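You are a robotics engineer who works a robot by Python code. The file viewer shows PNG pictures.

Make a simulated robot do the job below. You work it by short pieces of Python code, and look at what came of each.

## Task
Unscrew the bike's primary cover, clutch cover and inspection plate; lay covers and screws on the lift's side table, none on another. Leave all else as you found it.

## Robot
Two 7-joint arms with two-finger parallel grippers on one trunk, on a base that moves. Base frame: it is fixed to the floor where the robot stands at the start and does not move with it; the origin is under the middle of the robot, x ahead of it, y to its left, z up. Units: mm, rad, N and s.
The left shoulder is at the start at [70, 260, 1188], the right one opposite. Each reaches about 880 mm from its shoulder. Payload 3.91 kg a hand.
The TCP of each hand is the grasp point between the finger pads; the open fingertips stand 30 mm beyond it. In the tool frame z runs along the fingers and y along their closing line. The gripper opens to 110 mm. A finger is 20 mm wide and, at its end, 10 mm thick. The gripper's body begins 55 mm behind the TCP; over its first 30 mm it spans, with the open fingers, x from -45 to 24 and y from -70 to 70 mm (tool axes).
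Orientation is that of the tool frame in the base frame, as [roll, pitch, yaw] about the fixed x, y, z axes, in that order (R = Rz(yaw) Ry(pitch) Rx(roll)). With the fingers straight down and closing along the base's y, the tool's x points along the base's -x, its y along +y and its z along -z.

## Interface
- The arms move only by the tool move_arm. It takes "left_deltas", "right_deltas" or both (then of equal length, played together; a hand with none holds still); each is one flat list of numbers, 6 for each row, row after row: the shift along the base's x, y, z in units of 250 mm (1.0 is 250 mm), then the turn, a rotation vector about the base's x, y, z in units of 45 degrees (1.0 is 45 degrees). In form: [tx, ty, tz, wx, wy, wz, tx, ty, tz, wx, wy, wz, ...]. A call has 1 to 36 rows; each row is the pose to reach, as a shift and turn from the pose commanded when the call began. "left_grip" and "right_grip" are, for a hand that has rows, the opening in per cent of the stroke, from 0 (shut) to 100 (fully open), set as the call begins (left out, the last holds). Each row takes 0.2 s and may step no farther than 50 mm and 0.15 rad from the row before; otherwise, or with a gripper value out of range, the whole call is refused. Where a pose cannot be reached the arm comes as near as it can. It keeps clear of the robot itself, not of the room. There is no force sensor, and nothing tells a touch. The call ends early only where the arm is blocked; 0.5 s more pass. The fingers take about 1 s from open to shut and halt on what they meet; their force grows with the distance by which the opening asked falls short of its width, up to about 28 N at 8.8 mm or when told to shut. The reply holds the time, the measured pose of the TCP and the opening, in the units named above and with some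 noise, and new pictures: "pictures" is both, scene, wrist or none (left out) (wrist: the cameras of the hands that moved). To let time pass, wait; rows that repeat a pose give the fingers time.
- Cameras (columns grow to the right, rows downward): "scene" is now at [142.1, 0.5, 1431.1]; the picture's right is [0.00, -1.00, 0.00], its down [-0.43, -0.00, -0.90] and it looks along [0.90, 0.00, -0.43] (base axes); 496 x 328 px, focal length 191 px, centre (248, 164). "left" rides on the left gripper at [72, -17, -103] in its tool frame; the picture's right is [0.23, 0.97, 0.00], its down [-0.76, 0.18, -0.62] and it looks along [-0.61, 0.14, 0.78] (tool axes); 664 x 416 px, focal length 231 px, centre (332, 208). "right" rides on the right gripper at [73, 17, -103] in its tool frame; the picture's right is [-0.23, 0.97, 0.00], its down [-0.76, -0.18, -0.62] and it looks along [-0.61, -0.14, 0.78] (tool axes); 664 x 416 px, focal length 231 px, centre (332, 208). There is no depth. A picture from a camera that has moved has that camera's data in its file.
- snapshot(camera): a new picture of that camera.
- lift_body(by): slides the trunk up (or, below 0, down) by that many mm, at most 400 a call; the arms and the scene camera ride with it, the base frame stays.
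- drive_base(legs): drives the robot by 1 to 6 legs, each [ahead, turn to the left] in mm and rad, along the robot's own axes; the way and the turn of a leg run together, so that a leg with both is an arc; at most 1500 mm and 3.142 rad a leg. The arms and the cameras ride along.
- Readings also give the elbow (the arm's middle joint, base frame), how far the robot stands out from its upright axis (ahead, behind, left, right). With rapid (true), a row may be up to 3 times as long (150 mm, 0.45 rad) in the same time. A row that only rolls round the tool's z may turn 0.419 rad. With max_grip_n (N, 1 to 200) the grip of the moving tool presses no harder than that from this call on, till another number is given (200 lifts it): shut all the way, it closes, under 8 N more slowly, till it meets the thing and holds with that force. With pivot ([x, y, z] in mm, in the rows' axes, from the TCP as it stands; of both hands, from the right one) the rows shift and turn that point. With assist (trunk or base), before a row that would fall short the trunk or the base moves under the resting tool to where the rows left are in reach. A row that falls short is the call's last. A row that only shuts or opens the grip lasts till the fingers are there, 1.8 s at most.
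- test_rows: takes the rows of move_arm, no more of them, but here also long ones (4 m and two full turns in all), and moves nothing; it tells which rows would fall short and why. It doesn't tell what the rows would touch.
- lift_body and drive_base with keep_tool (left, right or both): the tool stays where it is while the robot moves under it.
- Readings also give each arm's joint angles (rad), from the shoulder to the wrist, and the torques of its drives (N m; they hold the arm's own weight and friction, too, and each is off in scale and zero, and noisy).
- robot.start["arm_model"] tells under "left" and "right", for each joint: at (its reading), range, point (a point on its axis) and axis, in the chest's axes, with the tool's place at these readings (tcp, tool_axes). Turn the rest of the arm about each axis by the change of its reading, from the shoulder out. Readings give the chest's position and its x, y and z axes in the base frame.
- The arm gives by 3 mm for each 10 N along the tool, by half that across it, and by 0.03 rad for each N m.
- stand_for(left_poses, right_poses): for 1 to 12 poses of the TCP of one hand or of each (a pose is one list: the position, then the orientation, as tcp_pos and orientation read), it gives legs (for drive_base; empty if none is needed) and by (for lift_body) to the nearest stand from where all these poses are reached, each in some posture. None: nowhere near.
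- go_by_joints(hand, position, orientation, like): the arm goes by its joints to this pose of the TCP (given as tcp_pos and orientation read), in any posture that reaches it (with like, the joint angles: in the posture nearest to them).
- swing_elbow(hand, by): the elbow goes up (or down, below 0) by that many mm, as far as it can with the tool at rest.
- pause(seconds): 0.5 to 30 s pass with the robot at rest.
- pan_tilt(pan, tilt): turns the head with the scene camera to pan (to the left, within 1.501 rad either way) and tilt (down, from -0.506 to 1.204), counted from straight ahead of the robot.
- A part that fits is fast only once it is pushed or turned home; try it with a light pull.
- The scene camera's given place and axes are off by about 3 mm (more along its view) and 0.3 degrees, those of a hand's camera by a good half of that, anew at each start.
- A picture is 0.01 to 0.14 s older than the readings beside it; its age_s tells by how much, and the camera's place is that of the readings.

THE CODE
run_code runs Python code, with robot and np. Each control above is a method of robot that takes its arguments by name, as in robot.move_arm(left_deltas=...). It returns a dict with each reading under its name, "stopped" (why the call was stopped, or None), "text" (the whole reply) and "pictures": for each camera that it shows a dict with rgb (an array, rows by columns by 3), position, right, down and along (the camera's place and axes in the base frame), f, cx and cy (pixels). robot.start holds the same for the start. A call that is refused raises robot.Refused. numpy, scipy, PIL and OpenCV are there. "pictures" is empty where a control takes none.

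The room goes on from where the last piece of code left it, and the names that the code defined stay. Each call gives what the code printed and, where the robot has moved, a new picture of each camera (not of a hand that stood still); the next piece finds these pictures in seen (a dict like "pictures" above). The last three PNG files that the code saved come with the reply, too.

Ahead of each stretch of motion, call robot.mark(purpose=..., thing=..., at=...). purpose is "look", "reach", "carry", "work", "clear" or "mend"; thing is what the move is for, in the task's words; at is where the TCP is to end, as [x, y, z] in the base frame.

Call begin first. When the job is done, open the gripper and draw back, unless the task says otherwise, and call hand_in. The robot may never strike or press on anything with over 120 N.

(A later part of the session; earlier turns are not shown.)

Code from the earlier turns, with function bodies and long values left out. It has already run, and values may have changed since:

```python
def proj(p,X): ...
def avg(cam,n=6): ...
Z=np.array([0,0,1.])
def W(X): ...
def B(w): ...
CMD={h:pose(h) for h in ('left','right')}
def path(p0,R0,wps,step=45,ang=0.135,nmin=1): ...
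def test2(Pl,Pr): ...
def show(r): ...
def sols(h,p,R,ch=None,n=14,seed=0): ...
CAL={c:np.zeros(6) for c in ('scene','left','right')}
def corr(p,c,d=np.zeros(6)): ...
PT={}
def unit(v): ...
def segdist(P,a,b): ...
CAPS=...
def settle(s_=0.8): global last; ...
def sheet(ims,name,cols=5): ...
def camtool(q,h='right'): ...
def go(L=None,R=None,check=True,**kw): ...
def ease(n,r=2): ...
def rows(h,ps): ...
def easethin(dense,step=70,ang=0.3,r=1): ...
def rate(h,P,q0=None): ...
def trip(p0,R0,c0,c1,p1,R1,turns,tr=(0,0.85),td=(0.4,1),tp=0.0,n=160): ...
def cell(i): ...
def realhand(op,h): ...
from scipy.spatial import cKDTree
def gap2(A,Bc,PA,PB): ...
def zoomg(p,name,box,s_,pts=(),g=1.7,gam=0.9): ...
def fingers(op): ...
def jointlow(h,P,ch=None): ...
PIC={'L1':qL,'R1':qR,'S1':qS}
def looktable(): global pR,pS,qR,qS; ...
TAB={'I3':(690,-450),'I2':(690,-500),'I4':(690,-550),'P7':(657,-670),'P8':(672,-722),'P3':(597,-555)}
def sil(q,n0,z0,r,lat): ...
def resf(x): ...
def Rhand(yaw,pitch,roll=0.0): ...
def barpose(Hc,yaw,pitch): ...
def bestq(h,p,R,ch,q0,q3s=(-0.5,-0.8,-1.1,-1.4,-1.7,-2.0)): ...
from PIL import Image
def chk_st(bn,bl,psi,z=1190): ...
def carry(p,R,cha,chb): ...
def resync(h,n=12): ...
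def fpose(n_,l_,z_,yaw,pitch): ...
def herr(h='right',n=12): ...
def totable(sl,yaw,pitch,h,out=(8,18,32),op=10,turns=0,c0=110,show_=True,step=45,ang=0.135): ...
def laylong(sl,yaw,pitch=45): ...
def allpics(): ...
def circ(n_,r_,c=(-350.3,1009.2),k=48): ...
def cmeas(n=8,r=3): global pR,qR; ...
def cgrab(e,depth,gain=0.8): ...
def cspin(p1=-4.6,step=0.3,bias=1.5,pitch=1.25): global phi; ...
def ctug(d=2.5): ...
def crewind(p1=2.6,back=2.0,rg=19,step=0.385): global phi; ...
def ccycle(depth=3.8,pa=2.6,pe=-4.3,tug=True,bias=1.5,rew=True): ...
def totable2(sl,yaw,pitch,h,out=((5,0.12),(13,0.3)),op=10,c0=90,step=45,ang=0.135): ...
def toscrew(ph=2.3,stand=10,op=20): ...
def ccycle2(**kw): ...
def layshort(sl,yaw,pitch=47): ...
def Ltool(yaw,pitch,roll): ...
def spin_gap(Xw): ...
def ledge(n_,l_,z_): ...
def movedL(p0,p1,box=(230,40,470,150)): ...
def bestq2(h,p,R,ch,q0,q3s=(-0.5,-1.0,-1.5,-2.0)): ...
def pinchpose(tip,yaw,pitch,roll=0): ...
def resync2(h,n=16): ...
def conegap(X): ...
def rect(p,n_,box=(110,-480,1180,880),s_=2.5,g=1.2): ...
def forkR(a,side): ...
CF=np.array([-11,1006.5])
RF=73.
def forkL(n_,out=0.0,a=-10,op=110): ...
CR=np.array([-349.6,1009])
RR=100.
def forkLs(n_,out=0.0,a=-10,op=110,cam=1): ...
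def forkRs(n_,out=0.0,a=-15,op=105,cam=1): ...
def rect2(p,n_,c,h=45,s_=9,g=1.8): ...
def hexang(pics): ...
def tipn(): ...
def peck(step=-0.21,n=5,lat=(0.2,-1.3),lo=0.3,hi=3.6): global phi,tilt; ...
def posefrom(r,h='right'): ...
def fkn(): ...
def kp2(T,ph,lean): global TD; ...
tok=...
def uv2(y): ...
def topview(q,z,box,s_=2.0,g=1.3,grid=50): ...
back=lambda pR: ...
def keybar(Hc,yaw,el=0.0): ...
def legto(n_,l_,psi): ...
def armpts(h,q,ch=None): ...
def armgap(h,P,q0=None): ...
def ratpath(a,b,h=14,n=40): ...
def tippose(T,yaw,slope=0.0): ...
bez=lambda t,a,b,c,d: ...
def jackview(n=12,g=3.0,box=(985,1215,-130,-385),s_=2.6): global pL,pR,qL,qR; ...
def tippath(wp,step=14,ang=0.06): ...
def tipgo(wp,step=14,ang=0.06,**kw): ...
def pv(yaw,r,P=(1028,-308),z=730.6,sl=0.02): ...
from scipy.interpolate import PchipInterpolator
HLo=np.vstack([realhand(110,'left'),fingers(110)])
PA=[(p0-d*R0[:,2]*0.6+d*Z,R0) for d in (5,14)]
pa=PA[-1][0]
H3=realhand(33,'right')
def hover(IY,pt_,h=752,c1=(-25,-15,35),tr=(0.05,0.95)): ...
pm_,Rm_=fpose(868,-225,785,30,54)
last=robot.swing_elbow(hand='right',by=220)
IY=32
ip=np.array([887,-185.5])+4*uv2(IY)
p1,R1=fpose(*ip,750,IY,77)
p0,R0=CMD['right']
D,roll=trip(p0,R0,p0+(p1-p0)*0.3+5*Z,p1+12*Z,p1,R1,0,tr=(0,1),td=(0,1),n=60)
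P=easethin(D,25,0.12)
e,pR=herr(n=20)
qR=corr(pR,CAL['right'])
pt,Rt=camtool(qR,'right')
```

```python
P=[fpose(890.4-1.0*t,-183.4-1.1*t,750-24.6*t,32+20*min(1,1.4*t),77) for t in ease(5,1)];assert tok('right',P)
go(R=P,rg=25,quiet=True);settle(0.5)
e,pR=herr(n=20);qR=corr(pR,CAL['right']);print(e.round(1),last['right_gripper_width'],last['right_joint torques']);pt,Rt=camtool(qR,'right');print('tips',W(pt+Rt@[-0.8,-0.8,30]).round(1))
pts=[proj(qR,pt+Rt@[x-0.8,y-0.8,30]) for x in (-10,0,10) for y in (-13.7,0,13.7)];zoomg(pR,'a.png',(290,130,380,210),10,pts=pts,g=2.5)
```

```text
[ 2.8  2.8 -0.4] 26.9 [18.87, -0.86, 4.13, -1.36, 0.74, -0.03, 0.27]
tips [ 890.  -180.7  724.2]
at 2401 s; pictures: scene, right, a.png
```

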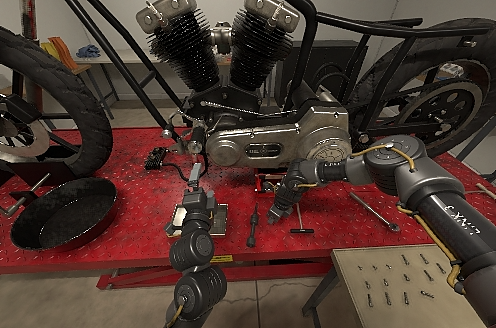

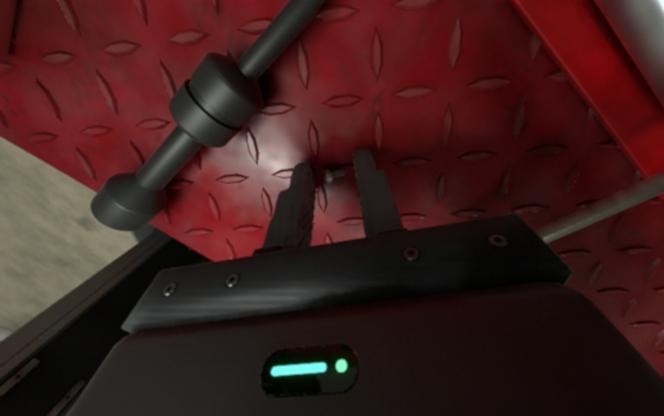

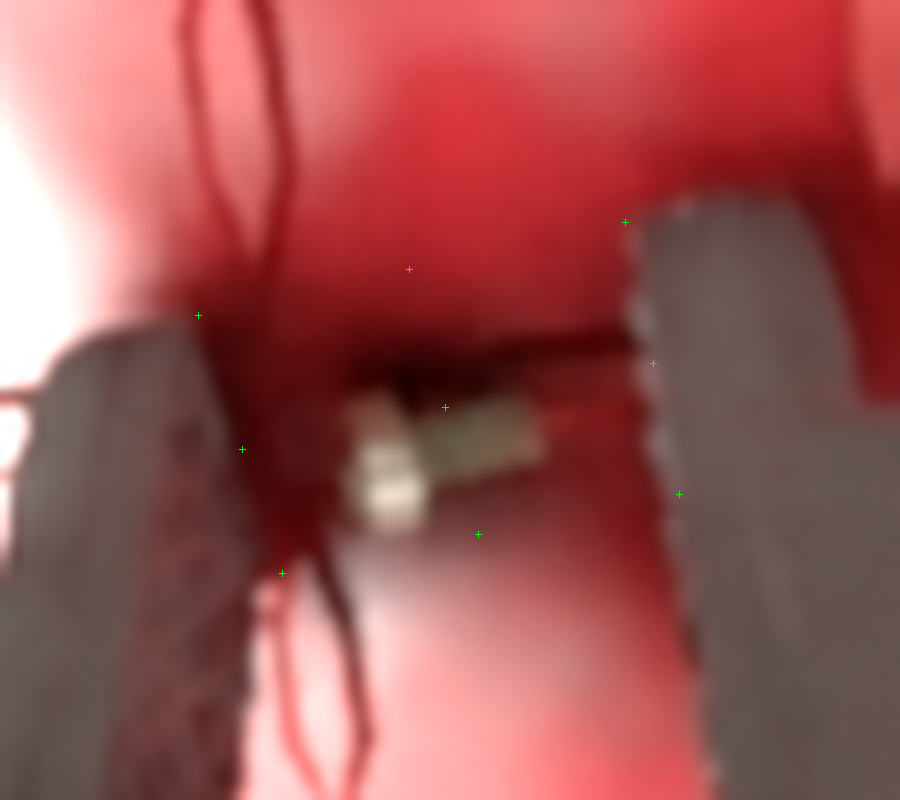

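```python
p0,R0=CMD['right'];go(R=[(p0-0.2*Z,R0)],rg=0,quiet=True);w=last['right_gripper_width'];print('grip',w)
if 8<w<14.5:
    p0,R0=CMD['right'];PA=[(p0+d*Z,R0) for d in (4,14)];pa=PA[-1][0];p1,R1=fpose(720,-520,738,25,77)
    D,roll=trip(pa,R0,pa+B([-25,-10,40]),p1+B([15,40,60]),p1,R1,0,tr=(0.1,1),td=(0.1,0.95),n=80);P=PA+easethin(D,42,0.13);H1=realhand(12,'right')
    print(rate('right',P),jointlow('right',P),[int(conegap(W(p+H1@R.T)).min()) for p,R in P],armgap('right',P),[int(W(p+H1@R.T)[:,2].min()) for p,R in P]);assert tok('right',P) and min(armgap('right',P))>8
    robot.mark(purpose='carry',thing='inspection plate screw, to the side table',at=[float(x) for x in p1-13*Z])
    go(R=P,quiet=True);settle(0.5)
e,pR=herr(n=12);qR=corr(pR,CAL['right']);pt,Rt=camtool(qR,'right');print(e.round(1),last['right_gripper_width'],'tips',W(pt+Rt@[-0.8,-0.8,30]).round(1));zoomg(pR,'a.png',(290,130,380,210),8,g=1.5)
```

```text
grip 11.9
{'n': 13, 'err': np.float64(0.0), 'marg': np.float64(0.2), 'travel': np.float64(1.4), 'maxstep': np.float64(0.13), 'q': array([ 1.64,  1.08, -2.38,  1.89, -0.62, -0.22, -1.43])} [1153.  890.] [33, 32, 38, 45, 50, 41, 52, 68, 86, 109, 138, 171, 186] [33, 32, 34, 41, 55, 71, 87, 106, 127, 151, 178, 207, 220] [726, 736, 748, 759, 766, 771, 773, 774, 772, 769, 761, 748, 735]
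[ 1.9  2.4 -1. ] 11.9 tips [ 720.4 -515.6  736.2]
at 2406 s; pictures: scene, right, a.png
```

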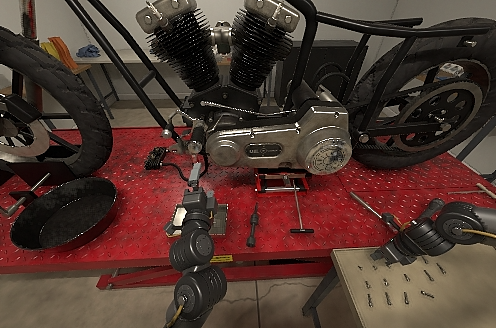

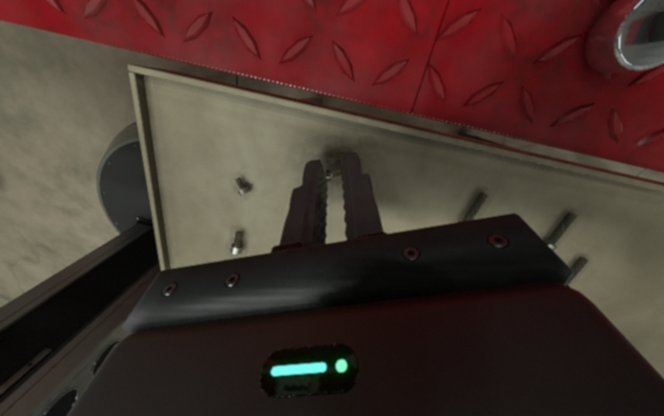

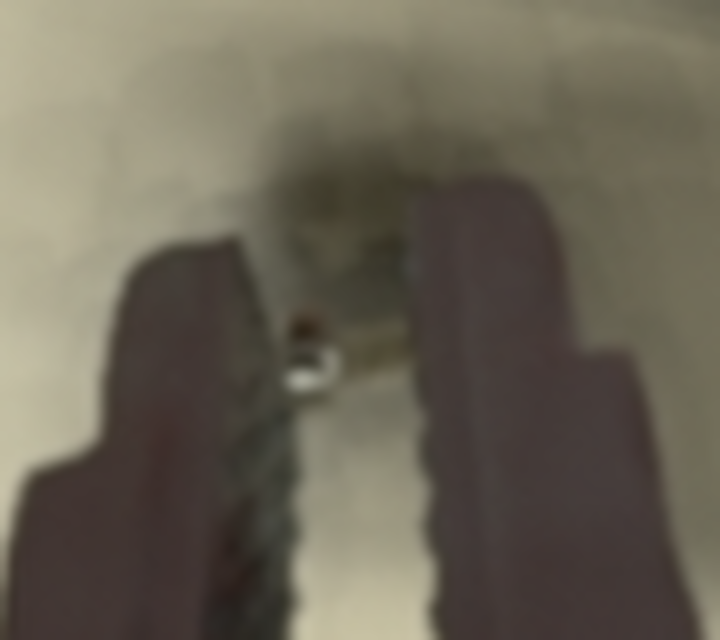

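```python
go(R=[fpose(720,-520,z_,25,77) for z_ in (732,727.5,726.2)],quiet=True);e,p_=herr();print(e.round(1))
robot.mark(purpose='clear',thing='inspection plate screw',at=[float(x) for x in CMD['right'][0]+40*Z])
go(R=[CMD['right']],rg=20,quiet=True);TAB['I1']=(717,-517);im0=zoomg(avg('right',4),None,(290,130,380,210),6,g=1.5)
p0,R0=CMD['right'];PA=[(p0+d*Z,R0) for d in (5,18)];pa=PA[-1][0];pg,Rg=fpose(895,-620,728.2,25,48);hh=unit(Rg[:,2]*[1,1,0]);pp=pg-22*hh+26*Z
D,roll=trip(pa,R0,pa+B([10,-10,45]),pp-55*hh+40*Z,pp,Rg,0,tr=(0,1),td=(0.05,0.9),n=80);P=easethin(D,32,0.13)
RATP2=np.vstack([B([*(np.array([895,-620])-77*uv2(25)+18*np.array([np.cos(a),np.sin(a)])),740]) for a in np.arange(0,6.28,0.4)]+[B([*(np.array([895,-620])-77*uv2(25)),751])])
g=[int(cKDTree(RATP2).query(p+np.vstack([realhand(44,'right'),fingers(44)])@R.T)[0].min()) for p,R in P];print(g,rate('right',PA+P));assert tok('right',PA+P) and min(g)>10
robot.mark(purpose='reach',thing='ratchet: to put it back',at=[float(x) for x in pg])
go(R=PA,quiet=True);go(R=P,rg=40,quiet=True);settle(0.5)
e,pR=herr();qR=corr(pR,CAL['right']);print(e.round(1))
sheet([topview(q,730.5,(840,990,-550,-680),4,grid=20) for q in (PIC['Rrat1'],qR)],'a.png',2);Image.fromarray(im0).save('b.png')
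```

```text
[ 0.4  0.8 -1.6]
[111, 89, 66, 44, 26, 22, 27, 31] {'n': 10, 'err': np.float64(0.0), 'marg': np.float64(0.45), 'travel': np.float64(1.4), 'maxstep': np.float64(0.14), 'q': array([ 1.29,  1.1 , -2.02,  1.23, -0.15,  0.3 , -1.77])}
[0.9 1.7 0.9]
at 2411 s; pictures: scene, right, a.png, b.png
```

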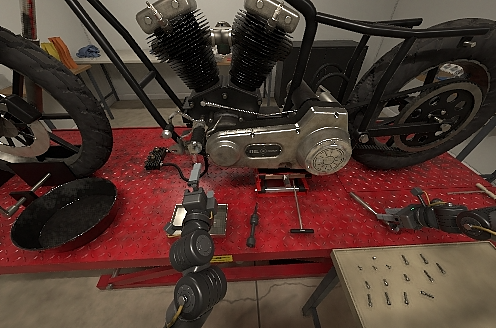

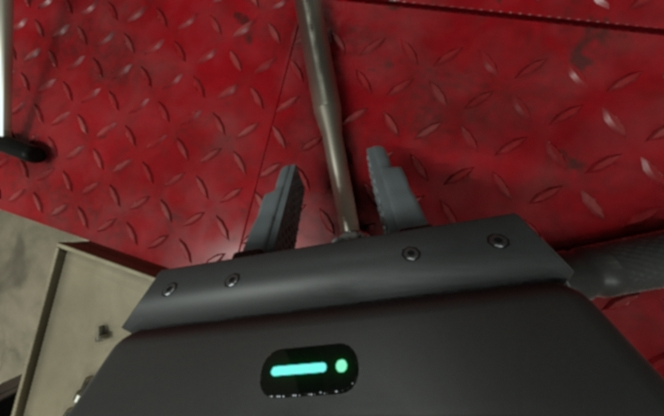

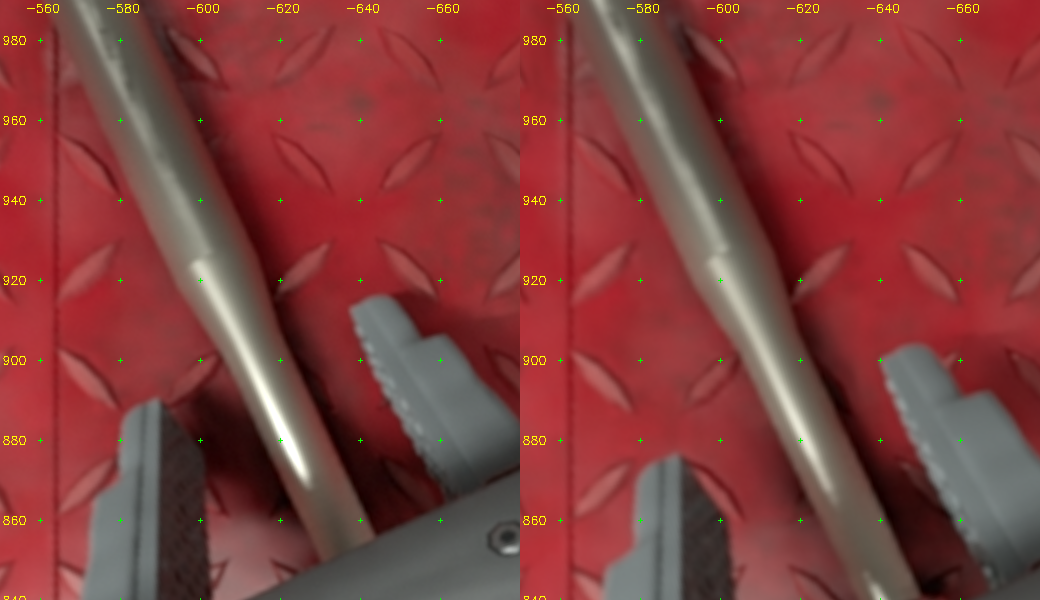

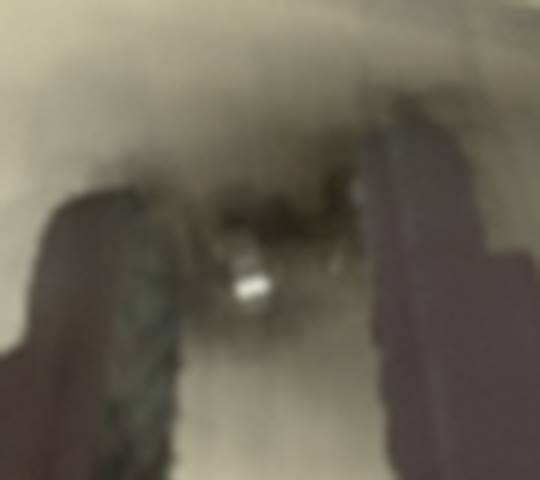

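```python
p0,R0=CMD['right'];pg,Rg=fpose(895,-620.3,728.8,25,48);d=pg-p0
go(R=[(p0+d*[t,t,1-(1-t)**1.2],Rg) for t in ease(4,1)],quiet=True);go(R=[CMD['right']],rg=0,quiet=True);w=last['right_gripper_width'];print(w,herr()[0].round(1));assert 15<w<20
wp=np.array([[895,-620.3,728.8,25,48],[895,-619,736,25,48],[897,-590,738,32,48],[905,-520,738,62,48],[921,-455,734,80,48],[930,-403,732.4,81.5,48],[939.5,-338,731.8,81.5,48],[940,-335,729.0,81.5,48]])
s=np.r_[0,np.cumsum(np.linalg.norm(np.diff(wp[:,:3],axis=0)*[1,1,3],axis=1)+2*np.abs(np.diff(wp[:,3])))];f=PchipInterpolator(s,wp,axis=0)
P=easethin([fpose(*x) for x in f(np.linspace(0,s[-1],200))],26,0.11,r=3);HRr=realhand(18,'right')
print(rate('right',P),[int(conegap(W(p+HRr@R.T)).min()) for p,R in P],[W(p+30*R[:,2]+124*unit(R[:,2]*[1,1,0])).round().astype(int).tolist() for p,R in P]);assert tok('right',P)
robot.mark(purpose='carry',thing='ratchet: back to where it lay',at=[float(x) for x in P[-1][0]])
go(R=P,quiet=True);settle(0.5);print(herr()[0].round(1),last['right_gripper_width'])
robot.mark(purpose='clear',thing='ratchet',at=[float(x) for x in P[-1][0]+B([-10,-50,22])])
go(R=[CMD['right']],rg=51,quiet=True)
pS=avg('scene',16);qS=corr(pS,CAL['scene']);Image.fromarray(topview(qS,730,(760,1100,-60,-560),2.4)).save('a.png')
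Image.fromarray(topview(qS,726,(540,770,-370,-800),3)).save('b.png')
```

```text
18.3 [ 0.1  1.9 -0.7]
{'n': 18, 'err': np.float64(0.0), 'marg': np.float64(0.26), 'travel': np.float64(1.6), 'maxstep': np.float64(0.1), 'q': array([ 1.35,  0.45, -2.27,  0.85, -0.16,  0.83, -2.13])} [233, 221, 207, 193, 182, 99, 99, 99, 99, 99, 99, 82, 63, 38, 15, 13, 11, 13] [[1007, -567, 735], [1006, -550, 737], [1002, -525, 738], [996, -498, 738], [989, -475, 738], [981, -454, 738], [973, -434, 738], [964, -412, 738], [956, -391, 738], [948, -370, 736], [943, -345, 735], [944, -320, 734], [946, -296, 733], [950, -272, 732], [953, -247, 732], [956, -229, 732], [958, -217, 732], [958, -212, 729]]
[ 2.3  1.6 -0.2] 18.3
at 2419 s; pictures: scene, right, a.png, b.png
```

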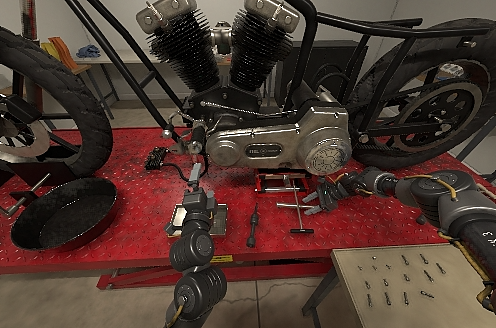

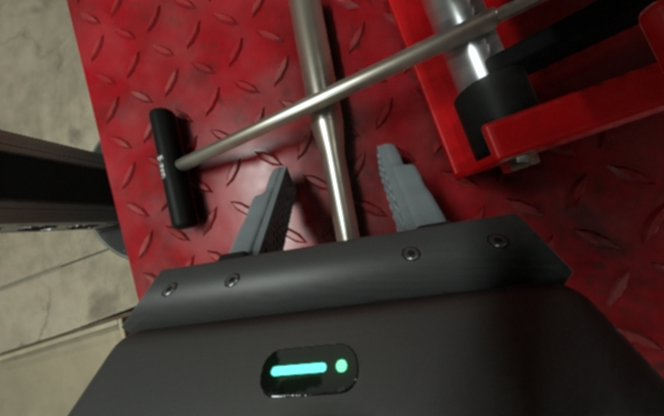

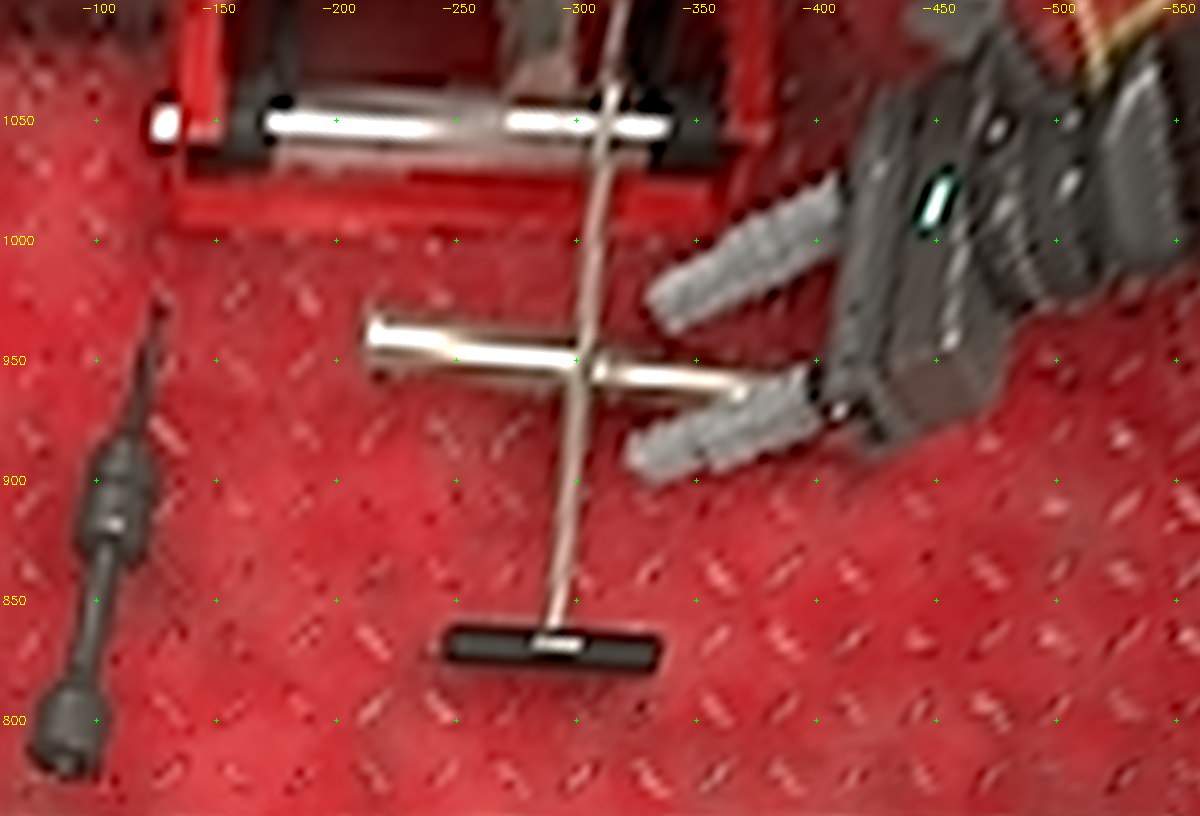

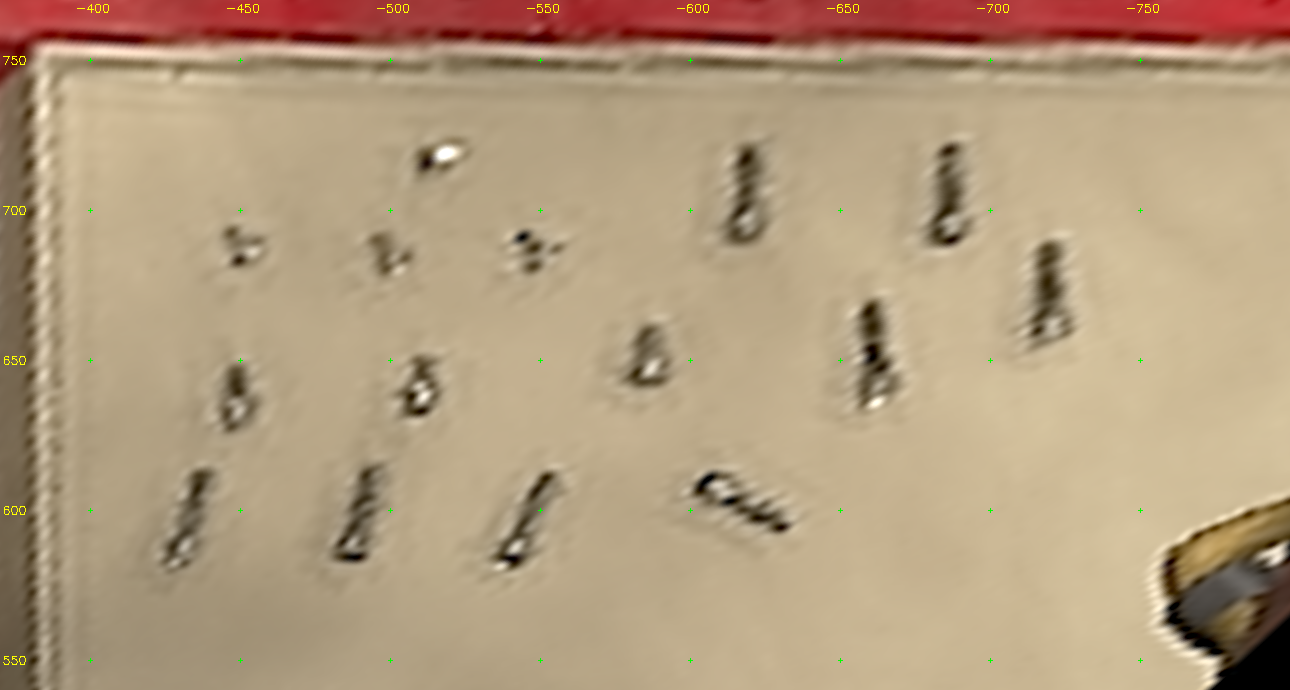

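```python
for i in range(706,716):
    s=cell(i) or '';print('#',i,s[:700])
print(CF,RF,CR,RR,{k:W(v).round(1).tolist() for k,v in PT.items()})
Image.fromarray(rect(qS,990,box=(140,-520,1200,860),s_=2)).save('a.png')
pL=avg('left',12);qL=corr(pL,CAL['left']);Image.fromarray(rect(qL,990,box=(140,-120,1140,890),s_=4)).save('b.png');print(W(qL['position']).round())
```

```text
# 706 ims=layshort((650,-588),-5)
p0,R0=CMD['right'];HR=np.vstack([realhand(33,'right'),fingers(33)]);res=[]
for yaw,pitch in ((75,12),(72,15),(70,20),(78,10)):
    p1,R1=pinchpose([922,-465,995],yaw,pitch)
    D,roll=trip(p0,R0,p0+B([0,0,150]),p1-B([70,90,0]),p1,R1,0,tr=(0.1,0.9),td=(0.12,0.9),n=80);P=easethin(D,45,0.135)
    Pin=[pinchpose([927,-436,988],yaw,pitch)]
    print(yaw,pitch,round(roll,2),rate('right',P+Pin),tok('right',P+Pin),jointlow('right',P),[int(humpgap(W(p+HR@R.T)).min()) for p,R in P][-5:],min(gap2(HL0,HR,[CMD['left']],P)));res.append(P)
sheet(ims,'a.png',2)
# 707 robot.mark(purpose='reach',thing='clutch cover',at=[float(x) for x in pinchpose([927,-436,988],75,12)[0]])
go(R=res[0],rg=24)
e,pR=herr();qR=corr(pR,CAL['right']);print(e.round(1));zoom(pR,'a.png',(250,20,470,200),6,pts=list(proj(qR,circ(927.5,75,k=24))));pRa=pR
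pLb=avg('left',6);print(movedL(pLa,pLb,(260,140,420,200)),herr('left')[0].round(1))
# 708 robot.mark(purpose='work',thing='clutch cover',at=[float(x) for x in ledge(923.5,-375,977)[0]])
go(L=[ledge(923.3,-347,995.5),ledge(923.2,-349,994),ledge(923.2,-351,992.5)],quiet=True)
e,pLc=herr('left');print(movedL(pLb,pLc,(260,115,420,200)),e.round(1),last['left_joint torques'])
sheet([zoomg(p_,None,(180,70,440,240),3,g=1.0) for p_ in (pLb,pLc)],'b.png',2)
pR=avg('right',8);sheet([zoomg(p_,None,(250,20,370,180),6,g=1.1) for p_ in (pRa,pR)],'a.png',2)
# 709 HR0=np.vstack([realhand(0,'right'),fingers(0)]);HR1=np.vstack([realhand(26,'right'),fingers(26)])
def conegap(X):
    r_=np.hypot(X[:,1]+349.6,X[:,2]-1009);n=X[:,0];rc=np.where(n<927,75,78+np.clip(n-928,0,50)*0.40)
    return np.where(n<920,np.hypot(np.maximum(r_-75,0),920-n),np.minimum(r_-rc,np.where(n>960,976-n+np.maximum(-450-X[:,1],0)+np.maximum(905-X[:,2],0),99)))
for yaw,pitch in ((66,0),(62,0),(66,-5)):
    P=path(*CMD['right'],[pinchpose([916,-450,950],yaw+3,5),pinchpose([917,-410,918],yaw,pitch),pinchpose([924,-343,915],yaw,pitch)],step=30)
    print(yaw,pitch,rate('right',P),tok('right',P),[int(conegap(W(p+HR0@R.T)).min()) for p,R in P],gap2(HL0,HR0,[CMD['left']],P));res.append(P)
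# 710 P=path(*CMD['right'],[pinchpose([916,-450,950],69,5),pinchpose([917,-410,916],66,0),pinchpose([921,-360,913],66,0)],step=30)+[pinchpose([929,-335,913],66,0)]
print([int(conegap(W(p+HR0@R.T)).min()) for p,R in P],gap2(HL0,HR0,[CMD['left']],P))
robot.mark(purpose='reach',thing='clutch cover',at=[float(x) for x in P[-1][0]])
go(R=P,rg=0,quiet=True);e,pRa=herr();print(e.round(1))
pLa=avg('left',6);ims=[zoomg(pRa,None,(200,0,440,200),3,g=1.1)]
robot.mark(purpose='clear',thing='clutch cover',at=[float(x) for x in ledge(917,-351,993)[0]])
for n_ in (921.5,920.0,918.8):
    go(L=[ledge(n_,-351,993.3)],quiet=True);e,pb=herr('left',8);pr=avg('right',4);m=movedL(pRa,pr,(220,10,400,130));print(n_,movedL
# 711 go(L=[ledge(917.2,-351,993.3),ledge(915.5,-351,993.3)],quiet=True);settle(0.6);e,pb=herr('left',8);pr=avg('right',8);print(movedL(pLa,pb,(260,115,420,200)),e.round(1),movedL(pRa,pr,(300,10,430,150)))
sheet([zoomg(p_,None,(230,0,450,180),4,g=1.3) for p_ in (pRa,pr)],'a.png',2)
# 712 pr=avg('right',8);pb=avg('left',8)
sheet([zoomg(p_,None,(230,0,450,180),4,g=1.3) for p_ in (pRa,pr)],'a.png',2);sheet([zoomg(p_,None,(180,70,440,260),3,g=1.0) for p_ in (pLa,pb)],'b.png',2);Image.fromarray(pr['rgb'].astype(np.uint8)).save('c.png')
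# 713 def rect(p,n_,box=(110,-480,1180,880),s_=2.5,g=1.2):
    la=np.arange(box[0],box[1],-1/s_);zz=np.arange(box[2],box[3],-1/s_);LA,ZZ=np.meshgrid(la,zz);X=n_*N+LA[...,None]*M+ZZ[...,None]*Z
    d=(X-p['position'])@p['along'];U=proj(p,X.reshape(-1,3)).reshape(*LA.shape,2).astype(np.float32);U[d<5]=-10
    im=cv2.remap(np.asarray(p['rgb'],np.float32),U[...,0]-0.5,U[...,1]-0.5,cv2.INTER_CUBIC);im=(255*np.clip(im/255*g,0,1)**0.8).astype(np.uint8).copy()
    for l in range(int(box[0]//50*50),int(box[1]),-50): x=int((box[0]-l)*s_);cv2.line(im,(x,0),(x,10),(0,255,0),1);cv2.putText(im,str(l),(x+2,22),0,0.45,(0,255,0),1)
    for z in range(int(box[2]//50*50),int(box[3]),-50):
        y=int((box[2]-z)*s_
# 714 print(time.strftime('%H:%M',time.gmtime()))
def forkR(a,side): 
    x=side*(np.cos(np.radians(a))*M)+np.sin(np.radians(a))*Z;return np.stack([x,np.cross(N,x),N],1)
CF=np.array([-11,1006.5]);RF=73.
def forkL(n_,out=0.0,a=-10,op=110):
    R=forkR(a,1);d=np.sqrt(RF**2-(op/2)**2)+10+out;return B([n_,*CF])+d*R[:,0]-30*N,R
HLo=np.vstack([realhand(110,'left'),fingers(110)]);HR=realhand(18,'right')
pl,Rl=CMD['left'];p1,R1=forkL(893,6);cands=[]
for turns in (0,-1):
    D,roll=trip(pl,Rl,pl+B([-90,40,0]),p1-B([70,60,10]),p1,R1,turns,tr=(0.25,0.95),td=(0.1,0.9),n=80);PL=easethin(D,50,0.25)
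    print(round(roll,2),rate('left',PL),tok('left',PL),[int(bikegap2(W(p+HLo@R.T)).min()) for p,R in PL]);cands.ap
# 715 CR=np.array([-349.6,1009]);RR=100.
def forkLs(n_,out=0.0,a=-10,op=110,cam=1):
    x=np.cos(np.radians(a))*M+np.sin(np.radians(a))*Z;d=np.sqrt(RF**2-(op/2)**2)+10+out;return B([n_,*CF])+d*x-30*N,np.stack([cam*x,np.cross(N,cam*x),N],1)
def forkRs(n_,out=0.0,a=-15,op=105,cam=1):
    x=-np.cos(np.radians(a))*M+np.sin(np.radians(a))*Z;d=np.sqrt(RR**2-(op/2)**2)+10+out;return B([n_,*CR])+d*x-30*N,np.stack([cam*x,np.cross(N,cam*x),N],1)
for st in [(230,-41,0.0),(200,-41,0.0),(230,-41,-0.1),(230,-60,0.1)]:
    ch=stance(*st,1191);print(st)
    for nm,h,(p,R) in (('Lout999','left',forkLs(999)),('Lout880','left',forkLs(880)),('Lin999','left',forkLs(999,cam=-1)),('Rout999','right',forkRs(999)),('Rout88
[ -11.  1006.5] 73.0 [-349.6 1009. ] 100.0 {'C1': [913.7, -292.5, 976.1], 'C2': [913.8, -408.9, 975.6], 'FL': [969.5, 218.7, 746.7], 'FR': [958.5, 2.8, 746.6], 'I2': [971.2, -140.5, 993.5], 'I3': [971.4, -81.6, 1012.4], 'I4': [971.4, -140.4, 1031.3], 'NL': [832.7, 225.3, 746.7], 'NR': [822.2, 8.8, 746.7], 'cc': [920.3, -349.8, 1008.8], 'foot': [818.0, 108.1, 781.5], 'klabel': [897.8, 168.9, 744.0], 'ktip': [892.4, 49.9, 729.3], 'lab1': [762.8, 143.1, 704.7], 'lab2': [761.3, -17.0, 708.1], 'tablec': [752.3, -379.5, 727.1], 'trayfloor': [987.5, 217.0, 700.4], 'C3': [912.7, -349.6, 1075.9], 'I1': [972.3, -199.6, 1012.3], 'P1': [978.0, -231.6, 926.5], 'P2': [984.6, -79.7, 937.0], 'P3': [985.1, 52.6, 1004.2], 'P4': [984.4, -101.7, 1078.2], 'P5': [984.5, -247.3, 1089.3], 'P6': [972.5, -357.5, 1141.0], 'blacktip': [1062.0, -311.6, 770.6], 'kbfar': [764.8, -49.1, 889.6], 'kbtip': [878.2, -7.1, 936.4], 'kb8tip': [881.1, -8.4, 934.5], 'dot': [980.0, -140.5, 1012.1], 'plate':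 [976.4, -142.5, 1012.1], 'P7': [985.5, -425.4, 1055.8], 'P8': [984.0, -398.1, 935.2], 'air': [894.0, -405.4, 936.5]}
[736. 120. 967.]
at 2419 s; pictures: a.png, b.png
```

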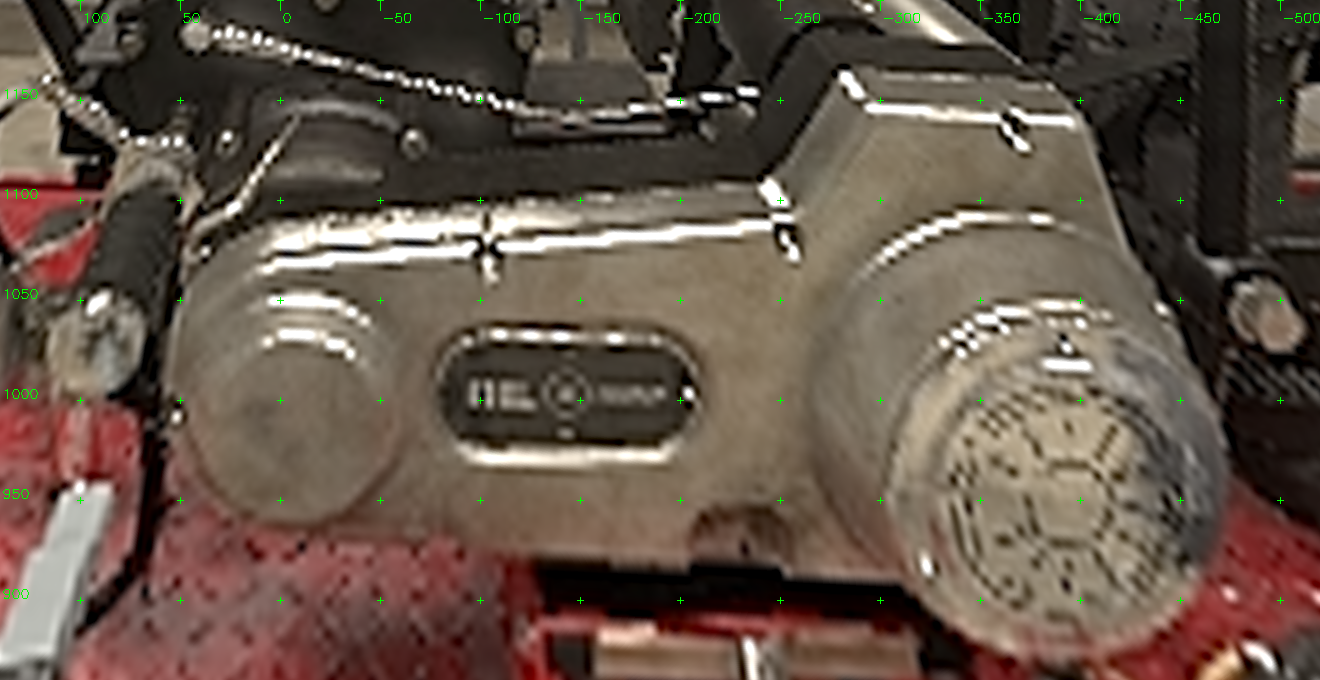

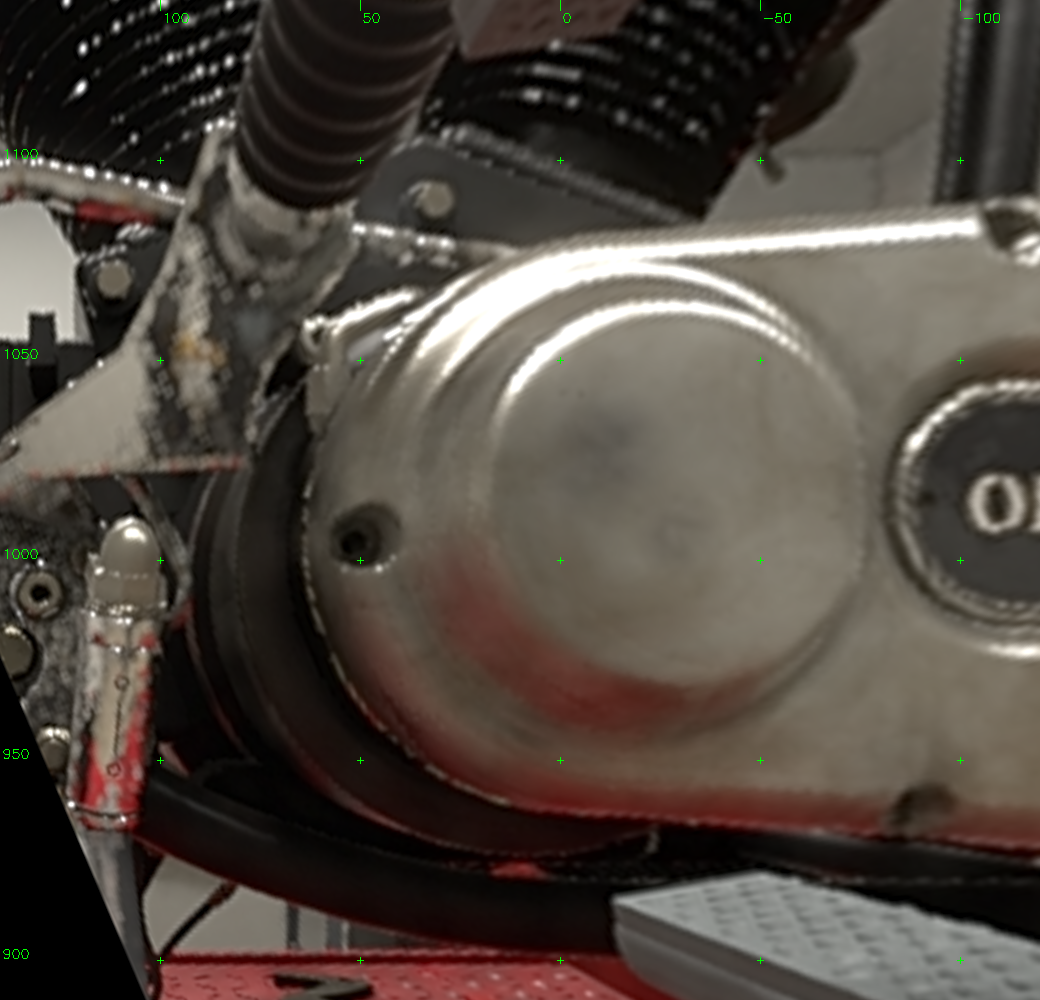

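```python
qA_=corr(PIC['Lfront893'],CAL['left']);print(W(qA_['position']).round())
def planept(n_,lat,z,q): u=proj(q,B([n_,lat,z]));return (q,u[0],u[1])
ims=[rect2(q,1000,(65,1035),h=50,s_=5,g=2.0) for q in (qL,qA_,qS)];sheet(ims,'a.png',3)
HRo=np.vstack([realhand(110,'right'),fingers(110)]);RR=99.
p0,R0=CMD['right'];hh=unit(R0[:,2]*[1,1,0]);PA=[(p0-d*hh+z_*Z,R0) for d,z_ in ((8,4),(26,13),(52,22))];pa=PA[-1][0]
p1,R1=forkRs(935,9,a=-15,op=110)
for turns in (0,1):
    D,roll=trip(pa,R0,pa+B([-60,-70,35]),p1-B([130,50,60]),p1,R1,turns,tr=(0.15,0.95),td=(0.1,0.85),n=100)
    if abs(roll)>3.5: continue
    PR=PA+easethin(D,36,0.14);E=[forkRs(n_,6,a=-15,op=110) for n_ in (965,999)]
    print(turns,round(roll,2),rate('right',PR),rate('right',PR+E),tok('right',PR+E),jointlow('right',PR+E));print([int(conegap(W(p+HRo@R.T)).min()) for p,R in PR+E],[int(W(p+HRo@R.T)[:,2].min()) for p,R in PR])
pl,Rl=CMD['left']
for a in (-22,-28):
    PL=path(pl,Rl,[forkLs(900,8,a=a),forkLs(950,7,a=a),forkLs(999,5,a=a)],step=25);print(a,rate('left',PL),tok('left',PL),[int(np.min([segdist(W(p+HLo@R.T),a_,b_)-r_ for a_,b_,r_ in CAPS])) for p,R in PL])
```

```text
[760. 123. 965.]
0 2.57 {'n': 28, 'err': np.float64(0.0), 'marg': np.float64(0.26), 'travel': np.float64(4.0), 'maxstep': np.float64(0.15), 'q': array([ 1.02,  1.01, -1.73,  1.96,  0.91, -0.63, -0.36])} {'n': 30, 'err': np.float64(0.0), 'marg': np.float64(0.26), 'travel': np.float64(4.3), 'maxstep': np.float64(0.15), 'q': array([ 1.09,  0.91, -1.7 ,  1.75,  0.73, -0.61, -0.19])} True [1062.  856.]
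[11, 13, 15, 33, 44, 50, 55, 62, 71, 81, 93, 106, 99, 88, 78, 70, 62, 57, 53, 52, 49, 46, 43, 41, 38, 35, 35, 25, 10, -23] [726, 735, 744, 751, 766, 770, 775, 780, 786, 792, 798, 803, 809, 814, 819, 824, 830, 835, 841, 847, 852, 857, 863, 871, 881, 889, 900, 907]
-22 {'n': 7, 'err': np.float64(0.0), 'marg': np.float64(0.26), 'travel': np.float64(0.9), 'maxstep': np.float64(0.18), 'q': array([ 0.33,  0.04, -0.59,  1.9 ,  0.79, -0.57, -1.42])} True [23, 26, 23, 19, 18, 16, 16]
-28 {'n': 8, 'err': np.float64(0.0), 'marg': np.float64(0.25), 'travel': np.float64(1.0), 'maxstep': np.float64(0.17), 'q': array([ 0.32,  0.04, -0.59,  1.88,  0.79, -0.56, -1.31])} True [25, 28, 34, 31, 28, 27, 25, 24]
at 2419 s; pictures: scene, a.png
```

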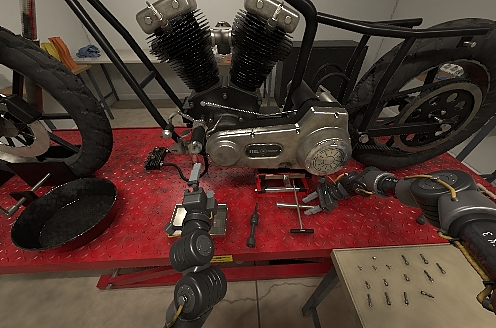

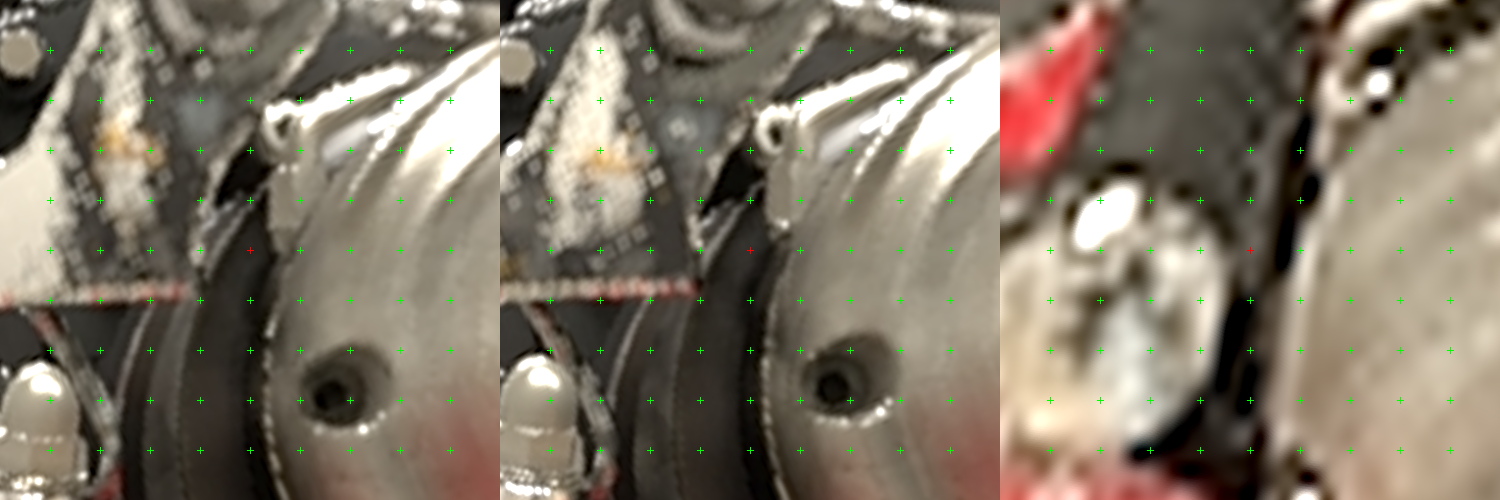

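```python
AL=-27;AR=-15
D,roll=trip(pa,R0,pa+B([-60,-70,35]),p1-B([130,50,60]),p1,R1,0,tr=(0.15,0.95),td=(0.1,0.85),n=100);PR=easethin(D,42,0.24)
PL=path(pl,Rl,[forkLs(900,10,a=AL+4),forkLs(945,9,a=AL)],step=20);PL=[CMD['left']]*6+PL
t=test2(PL,PR);print(t[:200],len(PR));assert 'every row' in t
go(R=PA,quiet=True)
robot.mark(purpose='reach',thing='primary cover, both ends',at=[float(x) for x in forkRs(999,0,AR,110)[0]])
go(L=PL,R=PR,rg=100,quiet=True,rapid=True);settle(0.5);show(last)
eL,pL=herr('left',14);eR,pR=herr('right',14);qL=corr(pL,CAL['left']);qR=corr(pR,CAL['right']);print(eL.round(1),eR.round(1),W(qL['position']).round(),W(qR['position']).round())
def ringpts(q,C,r,n_,a0,a1,k=13): return [proj(q,B([n_,C[0]+r*np.cos(a),C[1]+r*np.sin(a)])) for a in np.radians(np.linspace(a0,a1,k))]
zoomg(pL,'a.png',(200,40,480,240),4.5,g=1.7,pts=ringpts(qL,CF,RF,1003,-100,60,17)+ringpts(qL,CF,RF,985,-100,60,17))
zoomg(pR,'b.png',(190,30,490,240),4.3,g=1.7,pts=ringpts(qR,CR,RR,1003,140,260,13)+ringpts(qR,CR,RR,978,140,260,13)+ringpts(qR,CR,75,925,140,260,13))
```

```text
every row is in reach 16
t=2424.2 stopped=None
 left W=[911.   48.5 974.8] err=[-4.  -0.2 -1.3] rot=[0.002 0.001 0.   ] grip=109.9 q=[ 0.2   0.03 -0.64  2.06  0.88 -0.55 -1.47]
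 right W=[ 905.7 -443.1  981.5] err=[ 0.7  4.4 -1.3] rot=[0.001 0.001 0.002] grip=109.4 q=[ 0.94  1.   -1.62  1.96  0.87 -0.62 -0.4 ]
[-3.2  0.8  0.7] [-0.7  3.8 -3.1] [810. 105. 929.] [ 803. -511.  948.]
at 2424 s; pictures: scene, right, left, a.png, b.png
```

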